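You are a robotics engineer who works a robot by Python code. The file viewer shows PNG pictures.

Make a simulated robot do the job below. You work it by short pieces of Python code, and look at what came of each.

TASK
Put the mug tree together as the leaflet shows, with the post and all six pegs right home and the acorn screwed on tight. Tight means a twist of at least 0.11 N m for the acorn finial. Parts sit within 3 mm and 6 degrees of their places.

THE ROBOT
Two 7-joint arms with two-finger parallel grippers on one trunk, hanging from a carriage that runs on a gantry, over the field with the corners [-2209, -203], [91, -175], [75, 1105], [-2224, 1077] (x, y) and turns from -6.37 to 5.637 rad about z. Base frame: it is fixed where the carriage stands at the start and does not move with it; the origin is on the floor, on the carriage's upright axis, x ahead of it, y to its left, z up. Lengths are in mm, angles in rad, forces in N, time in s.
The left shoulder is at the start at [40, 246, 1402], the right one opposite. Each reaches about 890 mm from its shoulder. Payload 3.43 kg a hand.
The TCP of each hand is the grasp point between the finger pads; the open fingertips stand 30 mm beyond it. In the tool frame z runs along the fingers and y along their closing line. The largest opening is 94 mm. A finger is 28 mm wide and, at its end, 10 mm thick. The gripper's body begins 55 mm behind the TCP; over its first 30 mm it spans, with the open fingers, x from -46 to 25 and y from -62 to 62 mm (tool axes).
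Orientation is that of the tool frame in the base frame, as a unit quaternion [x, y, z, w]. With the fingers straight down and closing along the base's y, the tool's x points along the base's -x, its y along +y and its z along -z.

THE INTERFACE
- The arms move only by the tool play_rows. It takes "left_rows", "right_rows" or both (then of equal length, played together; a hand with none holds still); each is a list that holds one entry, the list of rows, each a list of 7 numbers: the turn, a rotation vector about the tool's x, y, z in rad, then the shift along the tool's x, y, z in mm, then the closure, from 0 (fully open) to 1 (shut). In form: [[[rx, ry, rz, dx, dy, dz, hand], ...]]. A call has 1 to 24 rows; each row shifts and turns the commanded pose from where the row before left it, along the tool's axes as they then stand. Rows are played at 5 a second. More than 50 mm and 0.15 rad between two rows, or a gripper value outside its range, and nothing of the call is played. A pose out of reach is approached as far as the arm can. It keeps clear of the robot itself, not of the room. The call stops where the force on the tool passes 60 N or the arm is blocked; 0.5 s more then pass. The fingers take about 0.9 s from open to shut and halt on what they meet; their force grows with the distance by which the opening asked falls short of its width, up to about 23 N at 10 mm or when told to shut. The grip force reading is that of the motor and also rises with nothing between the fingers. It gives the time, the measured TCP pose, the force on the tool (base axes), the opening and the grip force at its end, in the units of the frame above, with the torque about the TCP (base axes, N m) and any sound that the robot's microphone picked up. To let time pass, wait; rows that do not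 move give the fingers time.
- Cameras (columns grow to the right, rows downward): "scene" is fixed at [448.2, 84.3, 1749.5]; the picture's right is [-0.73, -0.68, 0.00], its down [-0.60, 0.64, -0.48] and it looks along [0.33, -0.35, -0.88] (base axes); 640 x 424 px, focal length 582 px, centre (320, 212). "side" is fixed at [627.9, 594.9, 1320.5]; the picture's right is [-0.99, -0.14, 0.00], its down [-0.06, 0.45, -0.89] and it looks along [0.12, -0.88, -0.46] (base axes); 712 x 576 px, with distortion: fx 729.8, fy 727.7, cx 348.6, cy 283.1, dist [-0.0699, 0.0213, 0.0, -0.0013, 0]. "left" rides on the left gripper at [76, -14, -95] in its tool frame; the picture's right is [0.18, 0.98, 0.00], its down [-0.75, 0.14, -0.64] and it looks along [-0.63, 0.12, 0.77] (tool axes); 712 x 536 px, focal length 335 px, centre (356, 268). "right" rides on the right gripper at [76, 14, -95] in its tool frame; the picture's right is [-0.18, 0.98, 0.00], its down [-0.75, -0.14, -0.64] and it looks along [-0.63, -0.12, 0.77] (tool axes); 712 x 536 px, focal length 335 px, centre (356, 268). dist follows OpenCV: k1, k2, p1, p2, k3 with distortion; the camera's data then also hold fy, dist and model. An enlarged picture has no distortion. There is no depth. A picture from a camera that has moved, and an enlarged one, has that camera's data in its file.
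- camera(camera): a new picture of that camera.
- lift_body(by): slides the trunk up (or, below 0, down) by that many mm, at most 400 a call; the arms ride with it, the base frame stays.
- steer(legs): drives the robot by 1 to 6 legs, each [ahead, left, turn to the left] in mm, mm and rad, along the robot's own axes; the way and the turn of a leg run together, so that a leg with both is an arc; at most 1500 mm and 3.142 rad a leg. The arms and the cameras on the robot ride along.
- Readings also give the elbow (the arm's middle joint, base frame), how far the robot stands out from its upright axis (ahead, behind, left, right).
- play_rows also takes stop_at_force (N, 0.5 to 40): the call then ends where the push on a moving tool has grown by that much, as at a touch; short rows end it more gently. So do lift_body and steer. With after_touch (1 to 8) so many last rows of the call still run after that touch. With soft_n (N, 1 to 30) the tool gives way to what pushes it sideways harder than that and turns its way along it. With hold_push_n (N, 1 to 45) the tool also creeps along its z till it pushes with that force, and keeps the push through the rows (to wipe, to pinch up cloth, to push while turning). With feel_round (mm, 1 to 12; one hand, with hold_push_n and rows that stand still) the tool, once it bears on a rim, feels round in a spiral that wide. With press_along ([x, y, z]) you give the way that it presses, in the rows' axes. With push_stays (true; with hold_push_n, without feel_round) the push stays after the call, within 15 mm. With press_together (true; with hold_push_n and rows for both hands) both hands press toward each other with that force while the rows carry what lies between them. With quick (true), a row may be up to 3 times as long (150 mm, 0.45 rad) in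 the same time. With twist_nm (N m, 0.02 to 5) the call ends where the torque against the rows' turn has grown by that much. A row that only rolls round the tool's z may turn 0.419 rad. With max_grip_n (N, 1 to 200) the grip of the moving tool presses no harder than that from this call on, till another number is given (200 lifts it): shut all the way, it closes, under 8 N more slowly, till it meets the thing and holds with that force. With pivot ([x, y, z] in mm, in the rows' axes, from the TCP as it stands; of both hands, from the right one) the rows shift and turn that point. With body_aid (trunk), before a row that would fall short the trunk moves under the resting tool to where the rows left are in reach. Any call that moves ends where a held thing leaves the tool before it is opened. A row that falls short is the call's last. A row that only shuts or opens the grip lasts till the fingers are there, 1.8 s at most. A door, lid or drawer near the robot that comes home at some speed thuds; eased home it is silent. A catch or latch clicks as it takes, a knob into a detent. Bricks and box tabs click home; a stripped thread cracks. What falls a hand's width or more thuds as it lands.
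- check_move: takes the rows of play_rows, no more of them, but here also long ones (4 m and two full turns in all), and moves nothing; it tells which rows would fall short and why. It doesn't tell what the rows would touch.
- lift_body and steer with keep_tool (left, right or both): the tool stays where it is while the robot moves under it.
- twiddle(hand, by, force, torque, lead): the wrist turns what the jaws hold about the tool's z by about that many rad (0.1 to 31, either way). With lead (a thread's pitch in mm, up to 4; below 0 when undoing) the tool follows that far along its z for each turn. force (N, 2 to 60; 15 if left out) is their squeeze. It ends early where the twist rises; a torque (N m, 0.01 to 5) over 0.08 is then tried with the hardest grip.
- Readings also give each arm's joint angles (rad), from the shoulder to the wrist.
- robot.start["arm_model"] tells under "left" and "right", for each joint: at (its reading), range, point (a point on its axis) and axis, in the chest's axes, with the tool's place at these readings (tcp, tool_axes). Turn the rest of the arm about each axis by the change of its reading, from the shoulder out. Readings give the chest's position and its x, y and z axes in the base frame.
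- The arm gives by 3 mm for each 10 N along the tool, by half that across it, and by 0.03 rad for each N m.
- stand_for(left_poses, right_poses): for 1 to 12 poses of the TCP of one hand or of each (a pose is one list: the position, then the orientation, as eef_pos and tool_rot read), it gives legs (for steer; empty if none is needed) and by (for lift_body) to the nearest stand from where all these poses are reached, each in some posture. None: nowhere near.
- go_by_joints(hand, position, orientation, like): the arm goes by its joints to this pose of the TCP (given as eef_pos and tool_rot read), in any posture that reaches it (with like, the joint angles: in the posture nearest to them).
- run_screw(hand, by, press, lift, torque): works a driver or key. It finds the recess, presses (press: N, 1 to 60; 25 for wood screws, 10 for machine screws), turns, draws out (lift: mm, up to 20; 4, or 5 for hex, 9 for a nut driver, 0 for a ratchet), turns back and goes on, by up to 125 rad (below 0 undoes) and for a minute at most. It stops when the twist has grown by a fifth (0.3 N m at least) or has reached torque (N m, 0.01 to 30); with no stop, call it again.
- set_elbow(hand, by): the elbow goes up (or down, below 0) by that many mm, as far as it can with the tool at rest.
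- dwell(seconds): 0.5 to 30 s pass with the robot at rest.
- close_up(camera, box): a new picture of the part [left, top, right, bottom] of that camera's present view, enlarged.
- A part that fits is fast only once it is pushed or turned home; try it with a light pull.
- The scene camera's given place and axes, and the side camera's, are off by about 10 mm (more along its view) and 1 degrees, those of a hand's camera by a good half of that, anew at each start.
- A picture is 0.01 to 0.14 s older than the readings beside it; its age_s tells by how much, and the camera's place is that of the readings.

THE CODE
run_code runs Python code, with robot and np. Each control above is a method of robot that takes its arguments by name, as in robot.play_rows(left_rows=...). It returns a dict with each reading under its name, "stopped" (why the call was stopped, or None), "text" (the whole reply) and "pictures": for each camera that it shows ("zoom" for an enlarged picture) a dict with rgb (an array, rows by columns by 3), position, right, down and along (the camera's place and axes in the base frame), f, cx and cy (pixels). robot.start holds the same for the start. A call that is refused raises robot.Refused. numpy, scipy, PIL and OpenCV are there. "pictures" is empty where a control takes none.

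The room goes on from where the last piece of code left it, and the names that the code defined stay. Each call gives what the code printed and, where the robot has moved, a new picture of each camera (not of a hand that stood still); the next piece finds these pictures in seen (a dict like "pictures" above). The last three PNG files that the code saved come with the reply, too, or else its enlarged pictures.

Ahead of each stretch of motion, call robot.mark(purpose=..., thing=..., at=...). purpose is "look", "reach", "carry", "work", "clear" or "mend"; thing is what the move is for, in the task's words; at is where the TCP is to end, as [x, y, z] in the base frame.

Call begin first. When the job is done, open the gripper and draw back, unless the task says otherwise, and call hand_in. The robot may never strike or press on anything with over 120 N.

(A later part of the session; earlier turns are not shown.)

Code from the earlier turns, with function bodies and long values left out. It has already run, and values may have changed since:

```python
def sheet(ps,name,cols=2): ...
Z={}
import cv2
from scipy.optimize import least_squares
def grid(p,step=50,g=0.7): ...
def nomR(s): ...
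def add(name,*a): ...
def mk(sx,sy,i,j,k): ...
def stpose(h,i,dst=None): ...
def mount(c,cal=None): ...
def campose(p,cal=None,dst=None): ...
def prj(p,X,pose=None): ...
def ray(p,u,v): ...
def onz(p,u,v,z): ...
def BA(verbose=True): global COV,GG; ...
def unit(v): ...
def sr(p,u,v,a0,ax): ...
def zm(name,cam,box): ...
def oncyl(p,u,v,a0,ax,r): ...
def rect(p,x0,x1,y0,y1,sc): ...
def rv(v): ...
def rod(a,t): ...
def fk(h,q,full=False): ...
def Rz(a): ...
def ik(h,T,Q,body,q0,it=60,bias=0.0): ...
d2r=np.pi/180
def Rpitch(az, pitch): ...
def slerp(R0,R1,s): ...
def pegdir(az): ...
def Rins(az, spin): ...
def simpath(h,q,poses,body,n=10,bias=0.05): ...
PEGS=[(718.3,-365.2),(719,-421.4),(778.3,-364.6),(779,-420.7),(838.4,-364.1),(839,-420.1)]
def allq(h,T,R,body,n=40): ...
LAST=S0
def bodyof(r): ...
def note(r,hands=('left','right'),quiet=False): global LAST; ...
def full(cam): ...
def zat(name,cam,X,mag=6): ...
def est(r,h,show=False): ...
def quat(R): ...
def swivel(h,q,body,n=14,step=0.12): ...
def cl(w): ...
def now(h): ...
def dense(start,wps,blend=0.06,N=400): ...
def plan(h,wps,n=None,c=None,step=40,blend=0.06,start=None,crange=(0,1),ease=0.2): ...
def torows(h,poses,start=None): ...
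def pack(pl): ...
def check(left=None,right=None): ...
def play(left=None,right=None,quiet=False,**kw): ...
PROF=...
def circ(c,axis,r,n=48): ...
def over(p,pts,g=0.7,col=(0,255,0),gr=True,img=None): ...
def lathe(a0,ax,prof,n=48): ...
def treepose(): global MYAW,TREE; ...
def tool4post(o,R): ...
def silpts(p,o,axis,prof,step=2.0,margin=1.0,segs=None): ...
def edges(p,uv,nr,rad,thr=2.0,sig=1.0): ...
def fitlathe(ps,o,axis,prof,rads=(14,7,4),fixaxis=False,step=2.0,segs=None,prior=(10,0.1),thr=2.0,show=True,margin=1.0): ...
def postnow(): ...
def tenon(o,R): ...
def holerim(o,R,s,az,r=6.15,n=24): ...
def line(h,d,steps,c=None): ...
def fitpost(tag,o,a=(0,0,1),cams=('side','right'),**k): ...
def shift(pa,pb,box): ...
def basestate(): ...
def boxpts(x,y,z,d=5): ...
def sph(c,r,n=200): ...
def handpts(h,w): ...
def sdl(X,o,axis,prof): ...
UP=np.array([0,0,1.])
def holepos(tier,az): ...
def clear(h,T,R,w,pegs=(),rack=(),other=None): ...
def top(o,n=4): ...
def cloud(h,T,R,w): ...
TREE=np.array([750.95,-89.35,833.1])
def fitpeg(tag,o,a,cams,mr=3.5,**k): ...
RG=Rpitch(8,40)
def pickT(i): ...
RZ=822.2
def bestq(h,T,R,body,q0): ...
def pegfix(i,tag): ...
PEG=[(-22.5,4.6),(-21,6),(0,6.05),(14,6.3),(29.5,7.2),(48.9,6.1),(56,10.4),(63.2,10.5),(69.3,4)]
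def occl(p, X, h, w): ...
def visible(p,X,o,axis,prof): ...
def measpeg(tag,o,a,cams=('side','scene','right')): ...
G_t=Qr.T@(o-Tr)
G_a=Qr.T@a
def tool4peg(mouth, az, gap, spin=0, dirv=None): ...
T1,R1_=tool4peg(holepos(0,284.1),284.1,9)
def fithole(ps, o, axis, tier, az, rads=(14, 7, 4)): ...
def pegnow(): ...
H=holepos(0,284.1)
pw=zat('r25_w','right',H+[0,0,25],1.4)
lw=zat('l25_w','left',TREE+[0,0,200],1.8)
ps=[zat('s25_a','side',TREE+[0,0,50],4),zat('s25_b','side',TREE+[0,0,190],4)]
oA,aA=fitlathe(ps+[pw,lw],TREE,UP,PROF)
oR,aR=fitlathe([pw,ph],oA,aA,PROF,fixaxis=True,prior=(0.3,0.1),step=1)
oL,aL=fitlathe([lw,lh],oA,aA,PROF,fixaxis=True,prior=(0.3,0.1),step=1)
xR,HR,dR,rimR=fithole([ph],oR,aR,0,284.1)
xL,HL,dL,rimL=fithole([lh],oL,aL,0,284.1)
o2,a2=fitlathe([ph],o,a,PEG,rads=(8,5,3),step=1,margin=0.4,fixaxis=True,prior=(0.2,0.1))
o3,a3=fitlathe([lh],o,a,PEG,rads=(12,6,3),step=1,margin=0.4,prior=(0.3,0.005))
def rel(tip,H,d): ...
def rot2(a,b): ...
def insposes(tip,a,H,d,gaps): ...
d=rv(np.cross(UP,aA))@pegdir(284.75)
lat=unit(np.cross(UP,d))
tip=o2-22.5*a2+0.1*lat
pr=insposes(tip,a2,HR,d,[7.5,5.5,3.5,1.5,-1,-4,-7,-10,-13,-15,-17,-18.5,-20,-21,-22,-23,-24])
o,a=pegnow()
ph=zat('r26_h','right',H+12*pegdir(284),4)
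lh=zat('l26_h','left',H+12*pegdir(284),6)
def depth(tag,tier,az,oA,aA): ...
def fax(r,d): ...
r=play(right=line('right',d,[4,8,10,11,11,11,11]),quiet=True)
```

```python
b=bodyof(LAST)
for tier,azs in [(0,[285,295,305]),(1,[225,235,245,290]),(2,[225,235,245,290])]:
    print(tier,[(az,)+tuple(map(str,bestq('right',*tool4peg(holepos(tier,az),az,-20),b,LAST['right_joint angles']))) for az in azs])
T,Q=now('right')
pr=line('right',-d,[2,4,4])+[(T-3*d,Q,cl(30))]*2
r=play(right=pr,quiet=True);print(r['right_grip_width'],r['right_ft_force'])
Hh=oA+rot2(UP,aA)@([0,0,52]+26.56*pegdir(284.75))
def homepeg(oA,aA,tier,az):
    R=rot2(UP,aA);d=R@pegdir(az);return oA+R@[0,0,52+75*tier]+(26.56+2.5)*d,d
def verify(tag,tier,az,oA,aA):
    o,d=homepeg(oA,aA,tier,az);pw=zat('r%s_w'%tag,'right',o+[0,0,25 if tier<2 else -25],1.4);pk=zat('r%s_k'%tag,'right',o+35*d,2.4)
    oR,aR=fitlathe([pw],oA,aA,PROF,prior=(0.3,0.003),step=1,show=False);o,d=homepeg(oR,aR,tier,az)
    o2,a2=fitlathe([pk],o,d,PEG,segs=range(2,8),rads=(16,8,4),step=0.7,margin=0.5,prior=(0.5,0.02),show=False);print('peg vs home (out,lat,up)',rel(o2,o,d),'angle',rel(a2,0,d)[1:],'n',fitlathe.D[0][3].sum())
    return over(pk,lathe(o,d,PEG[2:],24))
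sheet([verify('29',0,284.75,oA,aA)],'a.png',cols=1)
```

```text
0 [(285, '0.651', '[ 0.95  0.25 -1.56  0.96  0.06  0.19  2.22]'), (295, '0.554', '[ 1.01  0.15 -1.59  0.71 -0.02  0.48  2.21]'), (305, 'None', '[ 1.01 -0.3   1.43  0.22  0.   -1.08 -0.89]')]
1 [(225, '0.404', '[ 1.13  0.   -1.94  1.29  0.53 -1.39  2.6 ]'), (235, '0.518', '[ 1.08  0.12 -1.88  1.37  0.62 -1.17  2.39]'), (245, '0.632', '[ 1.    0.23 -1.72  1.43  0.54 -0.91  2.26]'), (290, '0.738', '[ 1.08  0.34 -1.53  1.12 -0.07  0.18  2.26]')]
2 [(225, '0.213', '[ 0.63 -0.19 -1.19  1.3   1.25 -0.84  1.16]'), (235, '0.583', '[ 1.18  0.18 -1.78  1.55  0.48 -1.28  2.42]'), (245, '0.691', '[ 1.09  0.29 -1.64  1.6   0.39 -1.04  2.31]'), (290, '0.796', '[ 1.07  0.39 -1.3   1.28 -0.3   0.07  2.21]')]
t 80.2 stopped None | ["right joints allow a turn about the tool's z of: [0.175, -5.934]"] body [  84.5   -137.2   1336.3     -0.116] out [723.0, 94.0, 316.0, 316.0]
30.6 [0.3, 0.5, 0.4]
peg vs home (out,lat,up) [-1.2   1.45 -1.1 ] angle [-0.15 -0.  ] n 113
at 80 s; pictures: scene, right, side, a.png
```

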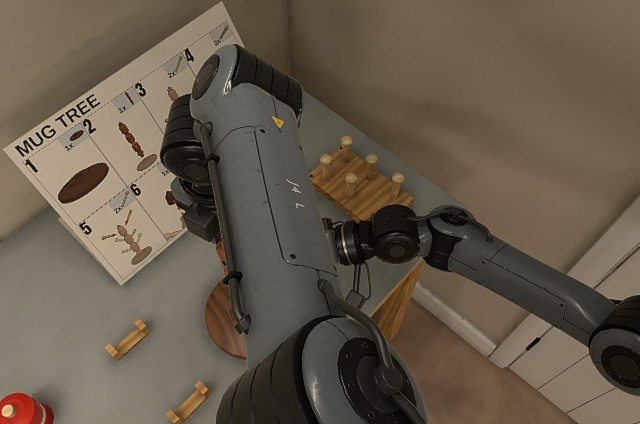

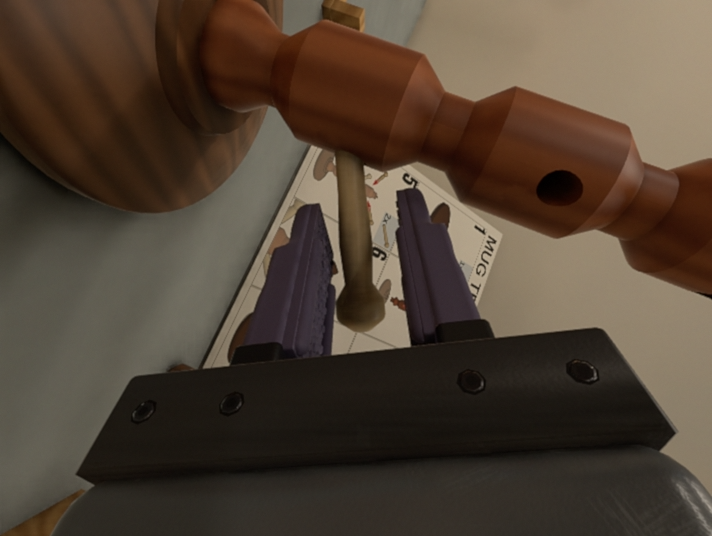

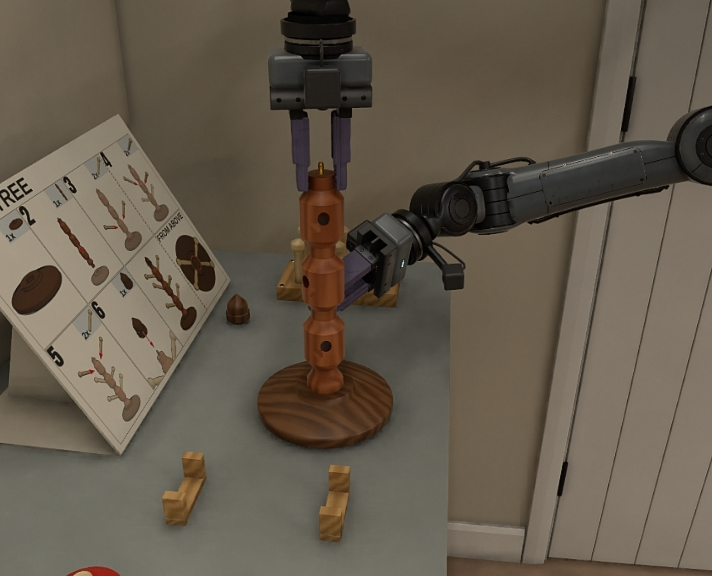

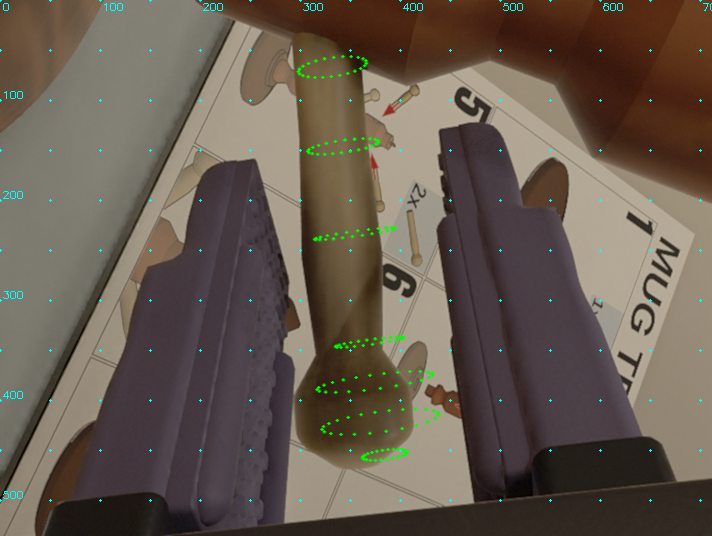

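```python
def verify(tag,tier,az,oA,aA,droop=0.05):
    o,d=homepeg(oA,aA,tier,az);pw=zat('r%s_w'%tag,'right',o+[0,0,25 if tier<2 else -25],1.4);pk=zat('r%s_k'%tag,'right',o+35*d,2.4)
    oR,aR=fitlathe([pw],oA,aA,PROF,prior=(0.3,0.003),step=1,show=False);o,d=homepeg(oR,aR,tier,az)
    lat=unit(np.cross(UP,d));up=np.cross(d,lat);x=np.array([0.5,-0.5,-droop])
    P=lambda x:(o+x[0]*d+x[1]*up,unit(d+x[2]*up));sp=lambda x:silpts(pk,*P(x),PEG,0.7,0.5,range(2,8))
    for rad in (14,8,4):
        X,Tn=sp(x);uv=prj(pk,X);t=prj(pk,X+0.1*Tn)-uv;t/=np.linalg.norm(t,axis=1)[:,None];nr=np.c_[-t[:,1],t[:,0]];E,ok=edges(pk,uv,nr,rad);ok&=visible(pk,X,*P(x),PEG)
        s=least_squares(lambda x:((prj(pk,sp(x)[0])-E)*nr).sum(1)[ok],x,loss='cauchy',f_scale=max(1,rad/5),x_scale=[1,1,.01]);x=s.x
    print('peg vs home: out %.2f mm, up at mouth %.2f mm, angle %.2f deg'%(x[0],x[1],x[2]/d2r),'n',ok.sum(),'med %.2f'%np.median(np.abs(s.fun)))
    return over(pk,lathe(*P(x),PEG[2:],24))
im=verify('29',0,284.75,oA,aA)
zat('r29_h','right',H,6);zat('s29_h','side',holepos(0,104.7),14);zat('s29_h2','side',holepos(2,104.7),14);zat('r29_m','right',holepos(1,224.7),6);zat('l29','left',H+20*d,4)
sheet([im,grid(Z['r29_h'],g=0.5),grid(Z['s29_h'],g=0.45),grid(Z['s29_h2'],g=0.45),grid(Z['r29_m'],g=0.35),grid(Z['l29'])],'a.png')
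```

```text
peg vs home: out 1.68 mm, up at mouth -0.83 mm, angle -3.58 deg n 177 med 0.61
at 80 s; pictures: a.png
```

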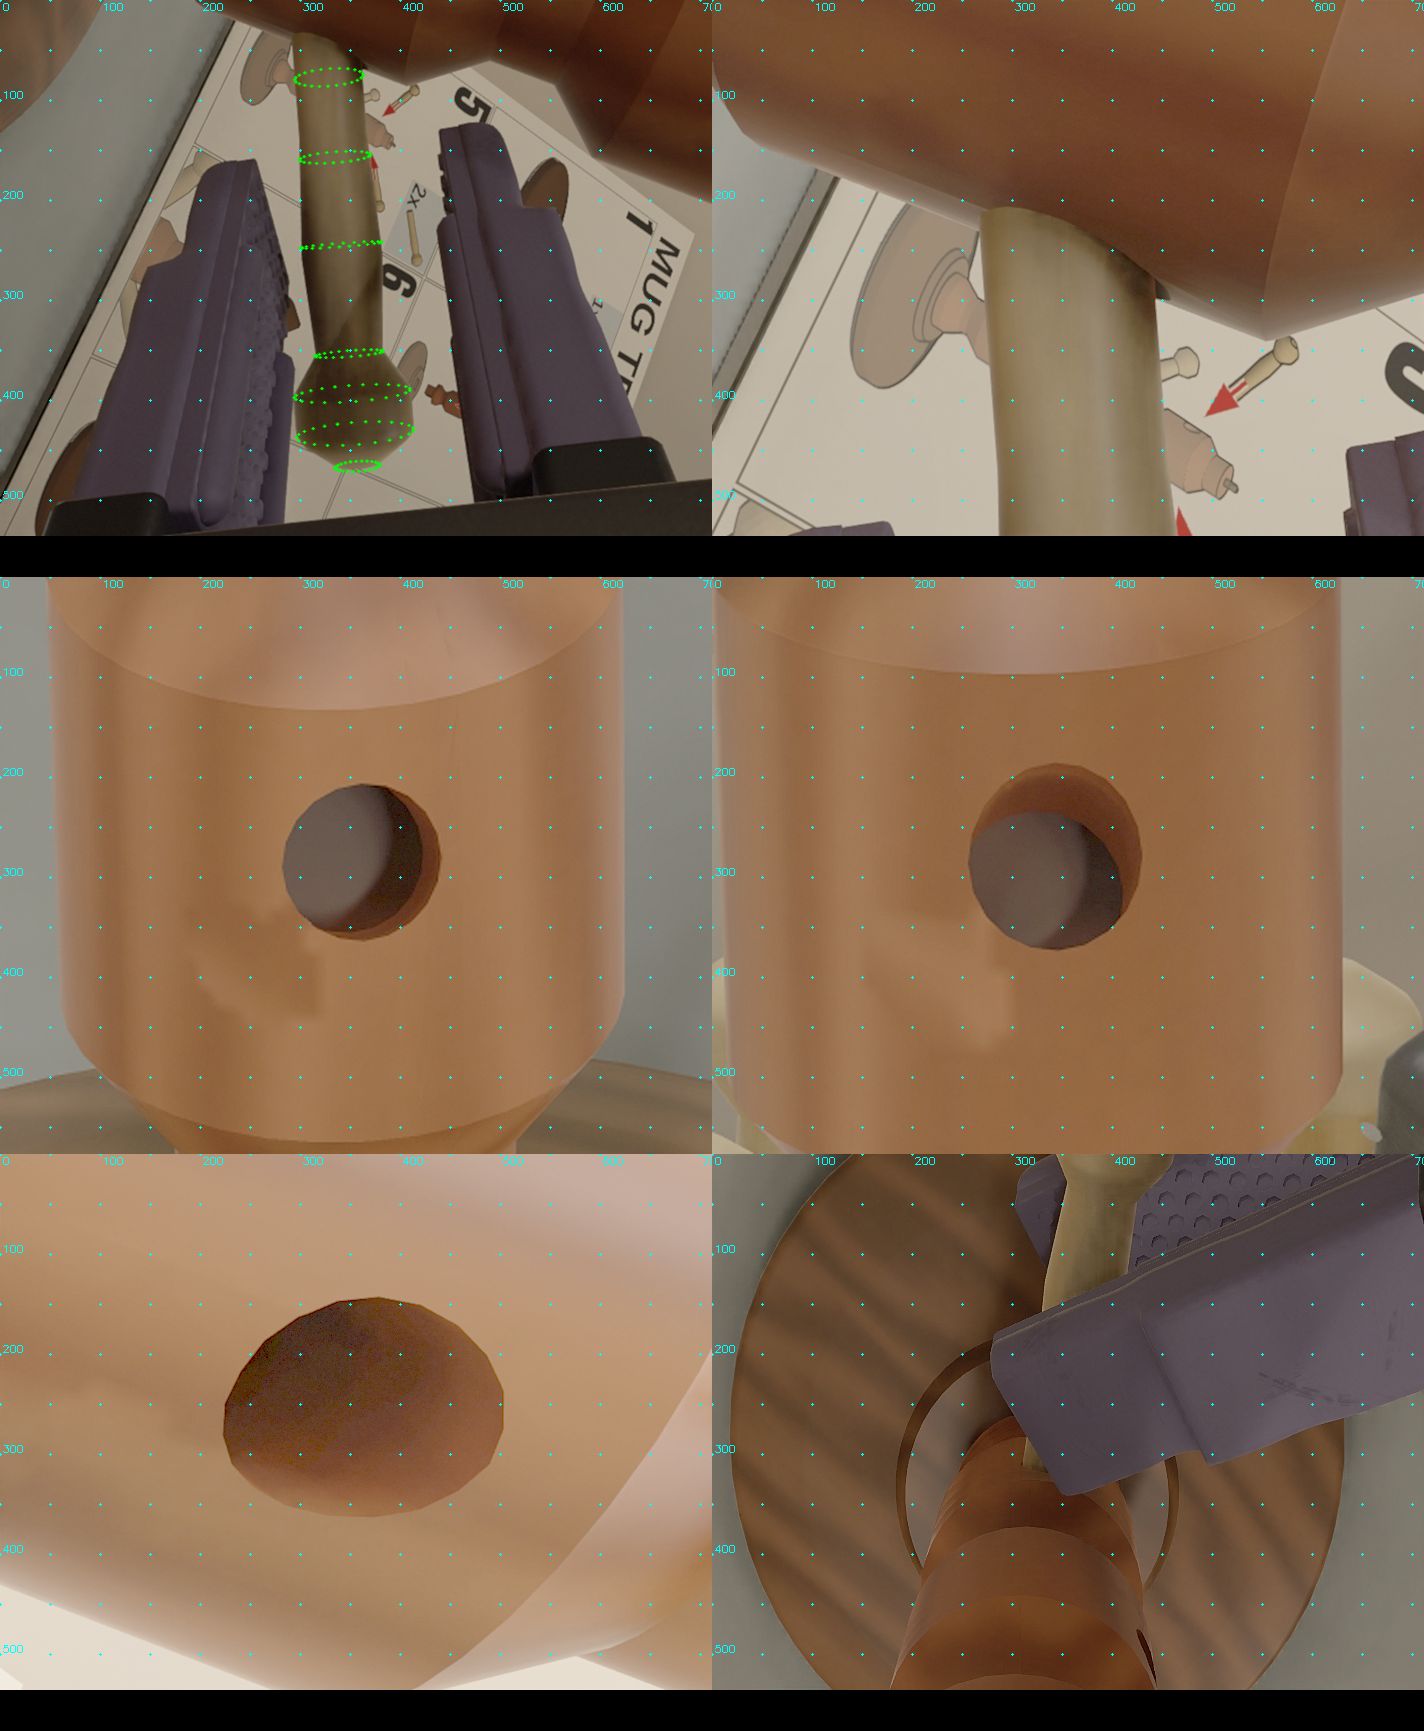

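```python
def crop(im,c,half=45,sc=5):
    u,v=int(c[0]),int(c[1]);return cv2.resize(im[max(v-half,0):v+half,max(u-half,0):u+half],None,fx=sc,fy=sc,interpolation=cv2.INTER_CUBIC)
def sub(p,X,half=45,sc=5):
    u,v=[int(x) for x in prj(p,X)];l,t=max(u-half,0),max(v-half,0);q=dict(p);q['rgb']=cv2.resize(np.asarray(p['rgb']).astype(np.uint8)[t:v+half,l:u+half],None,fx=sc,fy=sc,interpolation=cv2.INTER_CUBIC)
    q.update(f=p['f']*sc,cx=(p['cx']-l)*sc,cy=(p['cy']-t)*sc);return q
ims=[]
for k in ['r25_w','r27_w','r28_w','r29_w']:
    T,Q=stpose('right',Z[k]['st']['right']);o,a=T+Q@G_t,Q@G_a
    ims.append(over(sub(Z[k],o+60*a,35),lathe(o,a,PEG[5:],24),g=0.45,gr=False))
for k in ['r25_w','r27_w','r28_w','r29_w']:
    T,Q=stpose('right',Z[k]['st']['right']);o,a=T+Q@G_t,Q@G_a
    ims.append(over(sub(Z[k],o,35),lathe(o,a,PEG[2:3],24),g=0.45,gr=True))
sheet(ims,'a.png',cols=4)
```

```text
at 80 s; pictures: a.png
```

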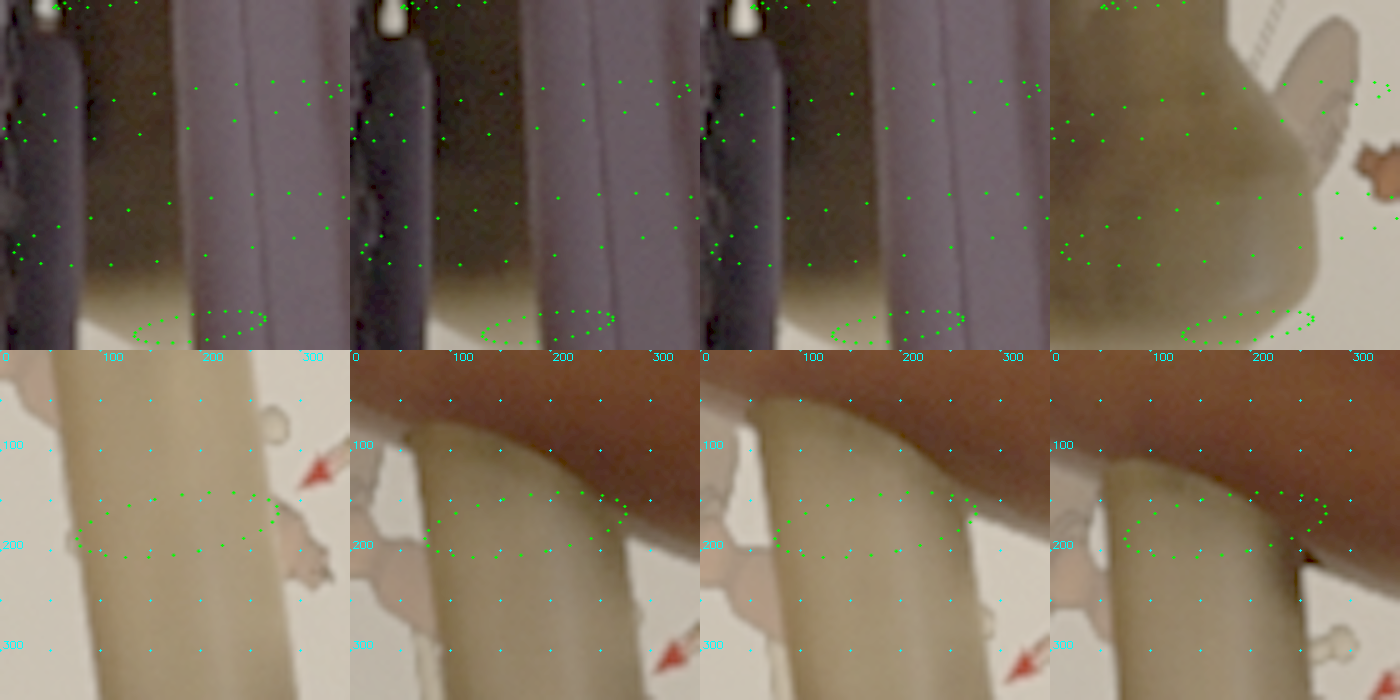

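```python
def retreat(az,nxt,n=None):
    T,Q=now('right');d=pegdir(az);lat=unit(np.cross(UP,d));T1=T-42*lat+10*d
    Tp=pickT(nxt)-40*RG[:,2]
    Tm=(T1+Tp)/2+[-12,0,0];Tm[2]=max(Tm[2],Tp[2]+48)
    return plan('right',[(T1,Q),(Tm,slerp(Q,RG,0.6)),(Tp-20*RG[:,2]+[0,0,8],RG),(Tp,RG)],n=n,c=cl(32),step=38,blend=0.05)
def turn(deg,dz0,dz1,n0=2,rate=0.3):
    T,Q=now('left');a=deg*d2r;n=max(3,int(np.ceil(abs(a)/rate/0.8)));out=[(T+[0,0,dz0*(k+1)/n0],Q,1.0) for k in range(n0)]
    u=np.linspace(0,1,201);v=np.minimum(1,np.minimum(u,1-u)/0.2+0.15);s=np.r_[0,np.cumsum(v[1:])];s/=s[-1]
    for k in range(1,n+1): out.append((T+[0,0,dz0],Q@Rz(-a*np.interp(k/n,u,s)),1.0))
    Qn=out[-1][1];return out+[(T+[0,0,dz0+dz1*f],Qn,1.0) for f in (0.6,1)]
DONE=[(0,284.75)]
pr=retreat(284.75,1);print(len(pr),[top(clear('right',t,R,30,pegs=DONE,rack=range(1,6)),1)[0] for t,R,c in pr])
pl=turn(184,6,-4.5,n0=5);print(len(pl),now('left')[1])
c=check(pl,pr)
```

```text
13 [('finger-peg0@284', 6.8), ('finger-peg0@284', 15.3), ('finger-peg0@284', 26.3), ('finger-peg0@284', 40.8), ('finger-peg0@284', 58.9), ('finger-peg0@284', 79.8), ('finger-rackpeg2', 85.2), ('finger-rackpeg2', 72.1), ('finger-rackpeg1', 52.8), ('finger-rackpeg1', 26.9), ('finger-rackpeg1', 21.9), ('finger-rackpeg1', 13.9), ('finger-rackpeg1', 10.0)]
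21 [[ 0.244 -0.97  -0.004]
 [-0.97  -0.244  0.001]
 [-0.001  0.003 -1.   ]]
check: every row is in reach
at 80 s; pictures: scene, side
```

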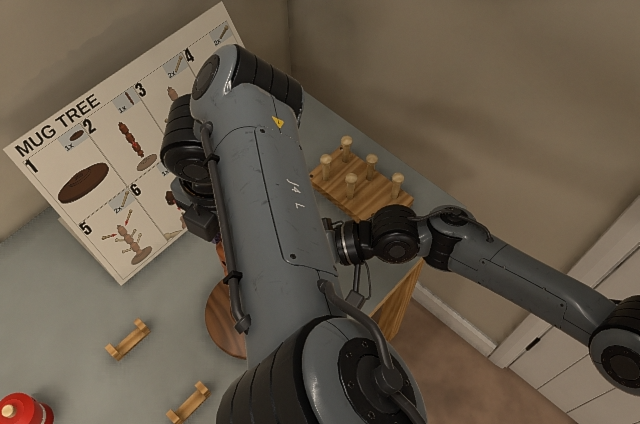

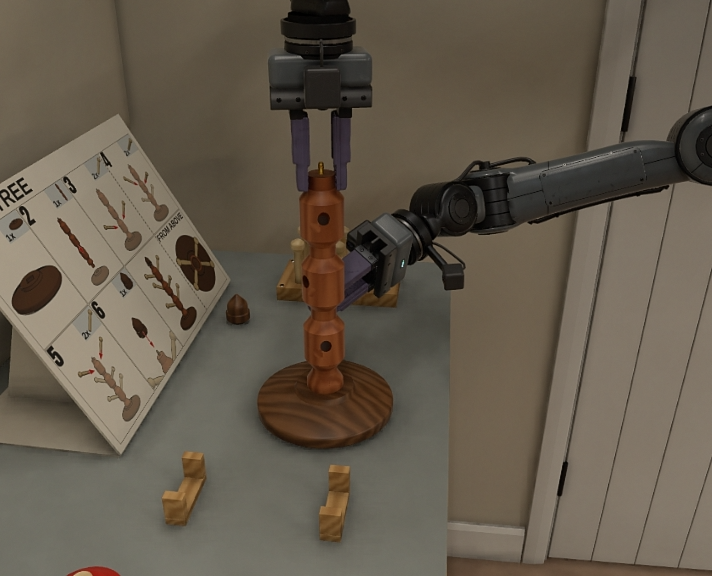

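```python
robot.mark(purpose='reach',thing='peg',at=pickT(1).tolist())
r=play(pl,pr)
def treefit(tag,o=None):
    o=TREE if o is None else o
    ps=[zat('s%s_a'%tag,'side',o+[0,0,50],4),zat('s%s_b'%tag,'side',o+[0,0,190],4),zat('l%s_w'%tag,'left',o+[0,0,200],1.8)]
    return fitlathe(ps,o,UP,PROF,rads=(20,10,6,4))
oA,aA=treefit('30')
d_,im=pegfix(1,'30p')
sheet([over(Z['s30_a'],lathe(oA,aA,PROF)+[holerim(oA,rot2(UP,aA),127,48.7)]),over(Z['s30_b'],[holerim(oA,rot2(UP,aA),202,108.7)]),grid(Z['l30_w']),im],'a.png')
```

```text
left [ 751.1  -89.6 1105.5] d eef/fk/cam [-0.1  0.2  0.3] [ 0.3 -0.9  0.1] [-0.2  0.8 -0.3] rot mrad [-0.6  1.  -0.2] [ 1.9 -0.9 -0.6]
   F [-0.5, -0.3, 9.0] M [-0.02, 0.07, -0.29] w 27.2 g 22.6 q [1.801, -0.019, -2.239, 0.684, -1.306, 0.665, 1.138] elb [477.4, 33.9, 1395.9]
right [ 674.4 -428.8  890.9] d eef/fk/cam [-0.   0.1  0. ] [-0.3 -0.9  0.3] [ 0.3  0.8 -0.4] rot mrad [-0.4  0.6 -1.3] [-0.1 -0.3  2.1]
   F [0.7, -0.1, -1.1] M [0.0, -0.01, 0.02] w 30.6 g 0.1 q [0.178, 0.264, -0.162, 1.524, -0.391, -0.714, 0.403] elb [171.7, -479.3, 1020.9]
t 84.6 stopped None | ["left joints allow a turn about the tool's z of: [4.538, -1.92]", "right joints allow a turn about the tool's z of: [1.396, -5.061]"] body [  84.2   -138.4   1337.9     -0.116] out [712.0, 94.0, 315.0, 395.0]
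fit [750.68 -89.66 833.65] [ 0.002 -0.001  1.   ] n [113, 104, 112] med px 0.72 moved [-0.27 -0.31  0.55]
fit [ 722.53 -420.34  822.4 ] [-0.  0.  1.] n [121] med px 0.55 moved [3.5  0.57 0.2 ]
peg offset used [0.878 0.341 0.84 ]
at 85 s; pictures: scene, right, left, side, a.png
```

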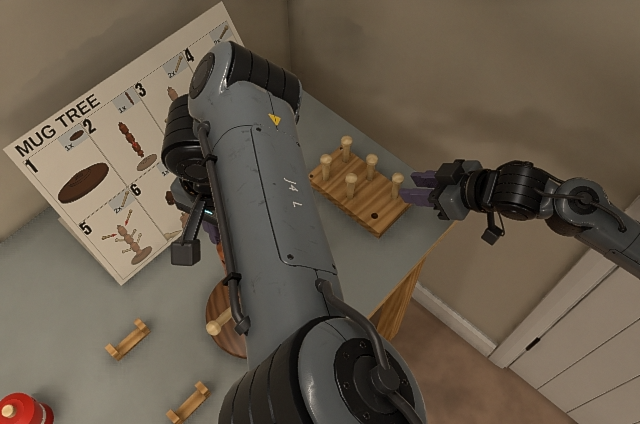

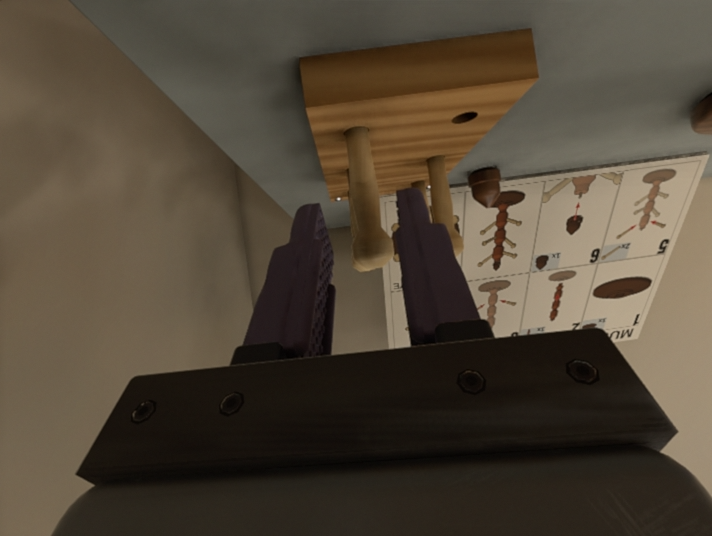

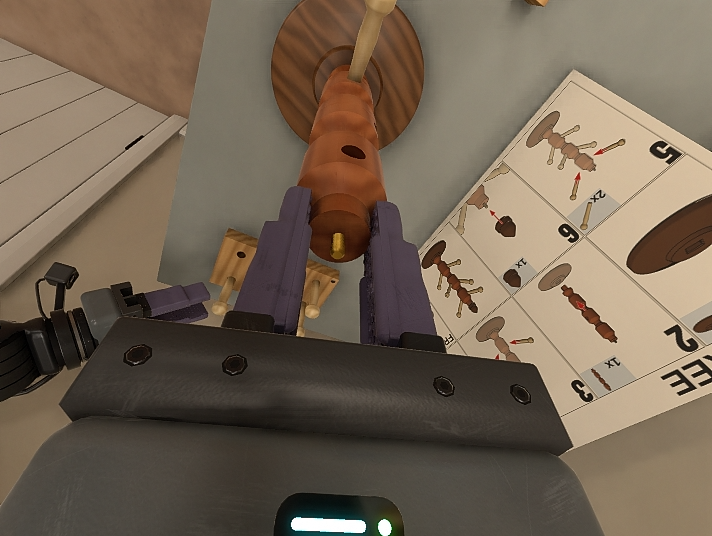

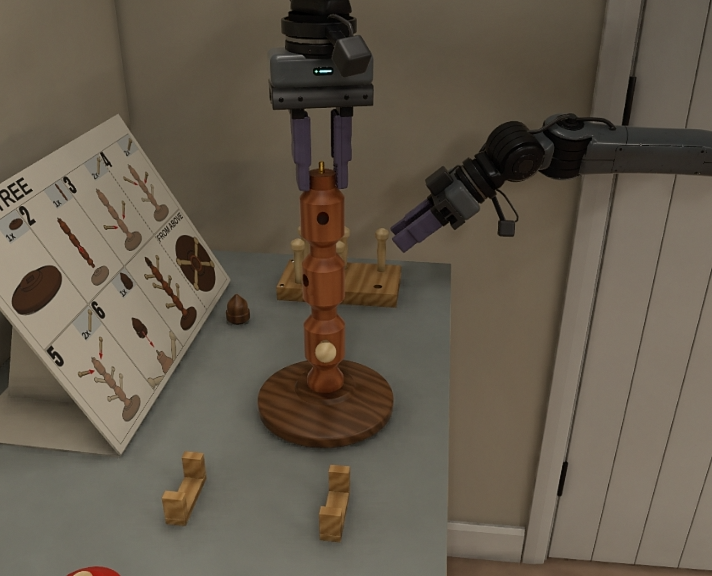

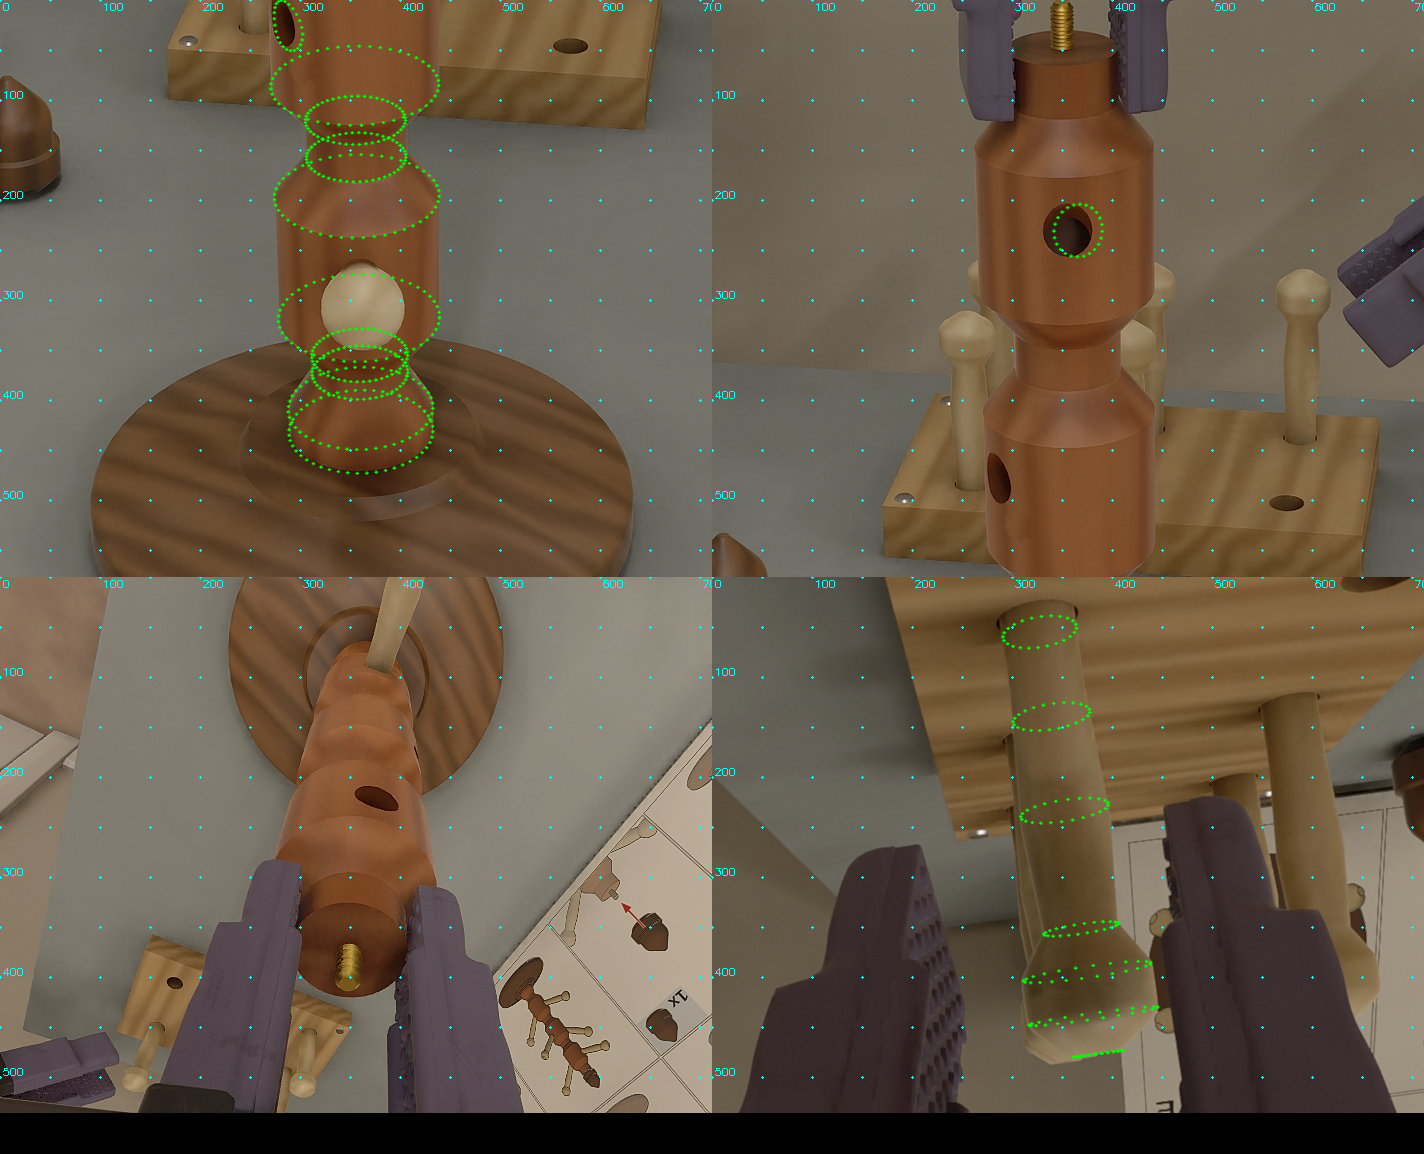

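```python
xS=fithole([zat('s30_h','side',holepos(2,102),8)],oA,aA,2,102.5,rads=(20,10,4))[0];AZ=xS[0]+180
def fitset(ps,oA,aA,tier,az,show=True):
    o,d=homepeg(oA,aA,tier,az);lat=unit(np.cross(UP,d));up=np.cross(d,lat);x=np.array([1.0,-0.06,0.0])
    def P(x):
        a=unit(d+x[1]*up+x[2]*lat);return o+(x[0]-12)*d+12*a,a
    for rad in (12,7,4):
        D=[]
        for p in ps:
            X,Tn=silpts(p,*P(x),PEG,0.7,0.5,range(2,8));uv=prj(p,X);t=prj(p,X+0.1*Tn)-uv;t/=np.linalg.norm(t,axis=1)[:,None];nr=np.c_[-t[:,1],t[:,0]];E,ok=edges(p,uv,nr,rad);ok&=visible(p,X,*P(x),PEG);D.append((p,E,nr,ok))
        s=least_squares(lambda x:np.concatenate([((prj(p,silpts(p,*P(x),PEG,0.7,0.5,range(2,8))[0])-E)*nr).sum(1)[ok] for p,E,nr,ok in D]+[[x[0]/5,(x[1]+0.06)/0.02,x[2]/0.02]]),x,loss='cauchy',f_scale=max(1,rad/5),x_scale=[1,.01,.01]);x=s.x
    if show: print('tier',tier,'az %.0f: out %.2f mm, droop %.2f deg, side %.2f deg'%(az,x[0],x[1]/d2r,x[2]/d2r),'n',[int(q[3].sum()) for q in D],'med %.2f'%np.median(np.abs(s.fun)))
    return [over(p,lathe(*P(x),PEG[2:],24)) for p in ps]
o,d=homepeg(oA,aA,0,AZ-180)
ims=fitset([zat('l30_k','left',o+30*d,4),zat('c30_k','scene',o+40*d,7)],oA,aA,0,AZ-180)
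def pick(i,tag,d_):
    global G_t,G_a
    Tg=pickT(i)+np.clip(d_@RG[:,1],-1.5,1.5)*RG[:,1]+[0,0,-0.5]
    robot.mark(purpose='reach',thing='peg',at=Tg.tolist())
    pr=plan('right',[(Tg,RG)],n=4)+[(Tg,RG,1.0)]
    r=play(right=pr,quiet=True);print('grip',r['right_grip_width'],r['right_finger_force'],r['right_ft_force'],now('right')[0]-Tg)
    assert r['stopped'] is None and 10<r['right_grip_width']<16
    Tr,Qr=now('right');G_t=Qr.T@(np.r_[PEGS[i],RZ]-Tr);G_a=Qr.T@UP
    robot.mark(purpose='carry',thing='peg',at=(Tr+[-3,4,48]).tolist())
    r=play(right=plan('right',[(Tr+[0,0,30],Qr),(Tr+[-3,4,48],Qr)],n=4),quiet=True)
    o,a=pegnow();o,a,ims=measpeg(tag,o,unit(a+[0.025,0,0]))
    Tr,Qr=now('right');G_t=Qr.T@(o-Tr);G_a=Qr.T@a;print('in tool',G_t,G_a,'q',r['right_joint angles'],r['right_elbow']);G_t[1]=0
    return ims
ims+=pick(1,'31',d_)
sheet(ims,'a.png',cols=3)
```

```text
hole az,ds,r [101.84   0.18   6.21] n [48] med 0.09
tier 0 az 102: out -0.65 mm, droop -5.05 deg, side -1.58 deg n [156, 151] med 0.73
t 86.5 stopped None | ["right joints allow a turn about the tool's z of: [1.396, -5.061]"] body [  84.2   -138.4   1337.8     -0.116] out [712.0, 94.0, 315.0, 382.0]
grip 12.5 22.9 [-0.5, 0.4, 0.4] [0.613 0.28  0.036]
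t 88.3 stopped None | ["right joints allow a turn about the tool's z of: [1.222, -5.061]"] body [  84.2   -138.4   1337.8     -0.116] out [712.0, 94.0, 315.0, 384.0]
fit [ 716.14 -416.78  869.2 ] [-0.004  0.013  1.   ] n [66, 105, 33] med px 0.46 moved [0.19 0.08 0.62]
in tool [23.397 -0.298 38.771] [-0.766  0.012 -0.642] q [0.257, 0.234, -0.185, 1.485, -0.372, -0.757, 0.393] [198.6, -471.8, 1028.1]
at 88 s; pictures: scene, right, side
```

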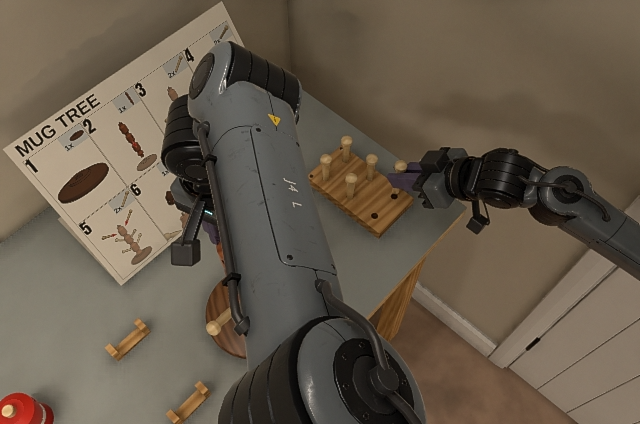

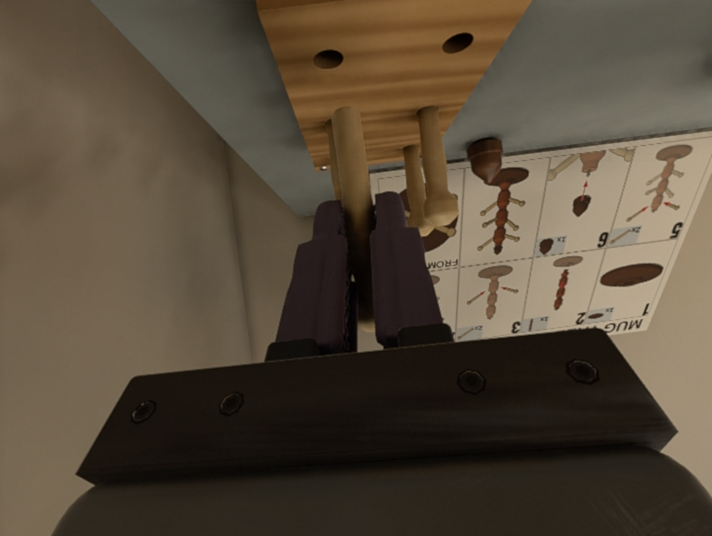

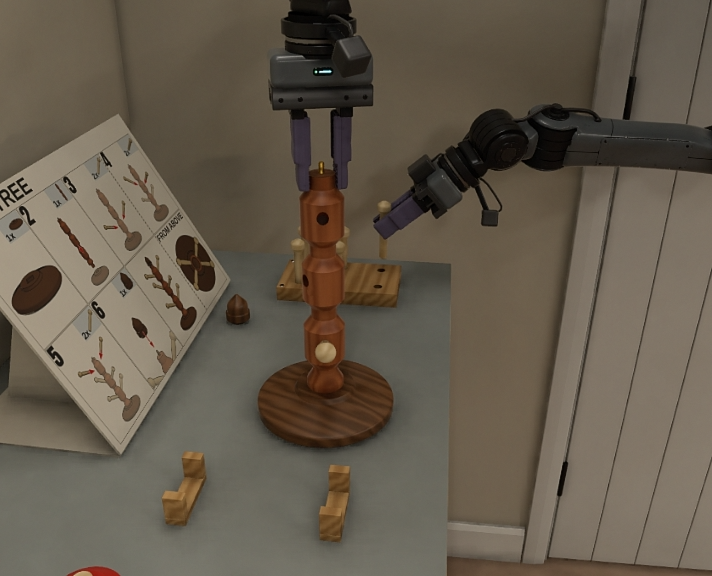

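```python
def ringfit(ps,c,a,r,rads=(14,7,3)):
    x=np.array(c,float)
    for rad in rads:
        D=[]
        for p in ps:
            uv=prj(p,circ(x,a,r));t=np.roll(uv,-1,0)-np.roll(uv,1,0);t/=np.linalg.norm(t,axis=1)[:,None];nr=np.c_[-t[:,1],t[:,0]];E,ok=edges(p,uv,nr,rad);D.append((p,E,nr,ok))
        x=least_squares(lambda x:np.concatenate([((prj(p,circ(x,a,r))-E)*nr).sum(1)[ok] for p,E,nr,ok in D]+[(x-c)/3,[(x-c)@a/0.05]]),x,loss='cauchy',f_scale=max(1,rad/5)).x
    return x
def endon(tag,tier,az):
    o,d=homepeg(oA,aA,tier,az);up=np.cross(d,unit(np.cross(UP,d)));c=o+60*d-5*up;p=zat('s%s_e'%tag,'side',c,8)
    x=ringfit([p],c,d,10.5);e=rel(x,o,d);print('knob',e,'droop deg %.2f side %.2f'%(e[2]/72/d2r,e[1]/72/d2r));return over(p,[circ(x,d,10.5),holerim(oA,rot2(UP,aA),52+75*tier,az)])
im0=endon('31',0,AZ-180)
def carry(tier,az,rack,pegs,left=None,spin=0,go=True):
    H=oA+rot2(UP,aA)@([0,0,52+75*tier]+26.56*pegdir(az))
    T1,R1=tool4peg(H,az,45,spin);T2,R2=tool4peg(H,az,10,spin);Tr,Qr=now('right')
    Tm=(Tr+T1)/2+[0,0,12]
    if az<260: Tm+=[-35,-10,20]
    pr=plan('right',[(Tm,slerp(Qr,R1,0.45)),(T1,R1),(T2,R2)],step=38,blend=0.05)
    cl_=[top(clear('right',t,R,13,rack=rack,pegs=pegs),1)[0] for t,R,c in pr]
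    pc=[min([sdl(np.array([t+R@(G_t+s*G_a) for s in(-22,0,30,62)]),holepos(*q),pegdir(q[1]),PEG).min()-10 for q in pegs]+[999]) for t,R,c in pr]
    print(len(pr),min(cl_,key=lambda x:x[1]),'peg-peg %.0f'%min(pc));c=check(left,pr)
    if not go: return
    assert 'every row' in c['text'] and min(x[1] for x in cl_)>10 and min(pc)>12
    robot.mark(purpose='carry',thing='peg',at=T2.tolist());r=play(left,pr,quiet=True);print('off',now('right')[0]-T2,r['right_joint angles'],r['right_elbow'])
def aim(tag,tier,az):
    global oA,aA
    oA,aA=treefit(tag,oA);R=rot2(UP,aA);d=R@pegdir(az);H=oA+R@[0,0,52+75*tier]+26.56*d
    pw=zat('r%s_w'%tag,'right',H+[0,0,25 if tier<2 else -25],1.4);ph=zat('r%s_h'%tag,'right',H+12*d,4)
    oR,aR=fitlathe([pw,ph],oA,aA,PROF,fixaxis=True,prior=(0.3,0.1),step=1,rads=(20,10,6,4))
    xR,HR,dR,rim=fithole([ph],oR,aR,tier,az);o,a=pegnow()
    o2,a2=fitlathe([ph],o,a,PEG,rads=(8,5,3),step=1,margin=0.4,fixaxis=True,prior=(0.2,0.1))
    tip=o2-22.5*a2;print('gap,lat,up',rel(tip,HR,d),'angle',rel(a2,0,d)[1:])
    return (tip,a2,HR,d),[over(ph,lathe(o2,a2,PEG[:4],24)+[rim]),over(pw,lathe(oR,aR,PROF))]
DONE=[(0,AZ-180)]
carry(0,AZ,range(2,6),DONE)
A_,im=aim('32',0,AZ)
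sheet(im+[im0]+ims[2:5],'a.png')
```

```text
knob [60.   -1.16 -4.82] droop deg -3.84 side -0.92
12 ('finger-post', 33.8) peg-peg 26
check: every row is in reach
t 91.2 stopped None | ["right joints allow a turn about the tool's z of: [0.349, -6.109]"] body [  84.1   -138.5   1337.8     -0.116] out [712.0, 94.0, 315.0, 315.0]
off [-0.619  0.08   0.829] [0.552, -0.218, 0.18, 0.855, -0.845, -0.433, 0.82] [302.3, -345.2, 1069.1]
fit [750.7  -90.46 832.87] [0.001 0.001 1.   ] n [120, 104, 110] med px 0.53 moved [ 0.02 -0.8  -0.78]
fit [750.94 -90.59 833.35] [0.001 0.001 1.   ] n [258, 64] med px 0.59 moved [ 0.25 -0.12  0.48]
hole az,ds,r [282.09   0.18   6.2 ] n [48] med 0.20
fit [ 762.12 -138.76  914.89] [ 0.181 -0.844  0.505] n [60] med px 0.37 moved [ 1.6   1.06 -0.88]
gap,lat,up [8.45 0.77 0.57] angle [0. 0.]
at 91 s; pictures: scene, right, side, a.png
```

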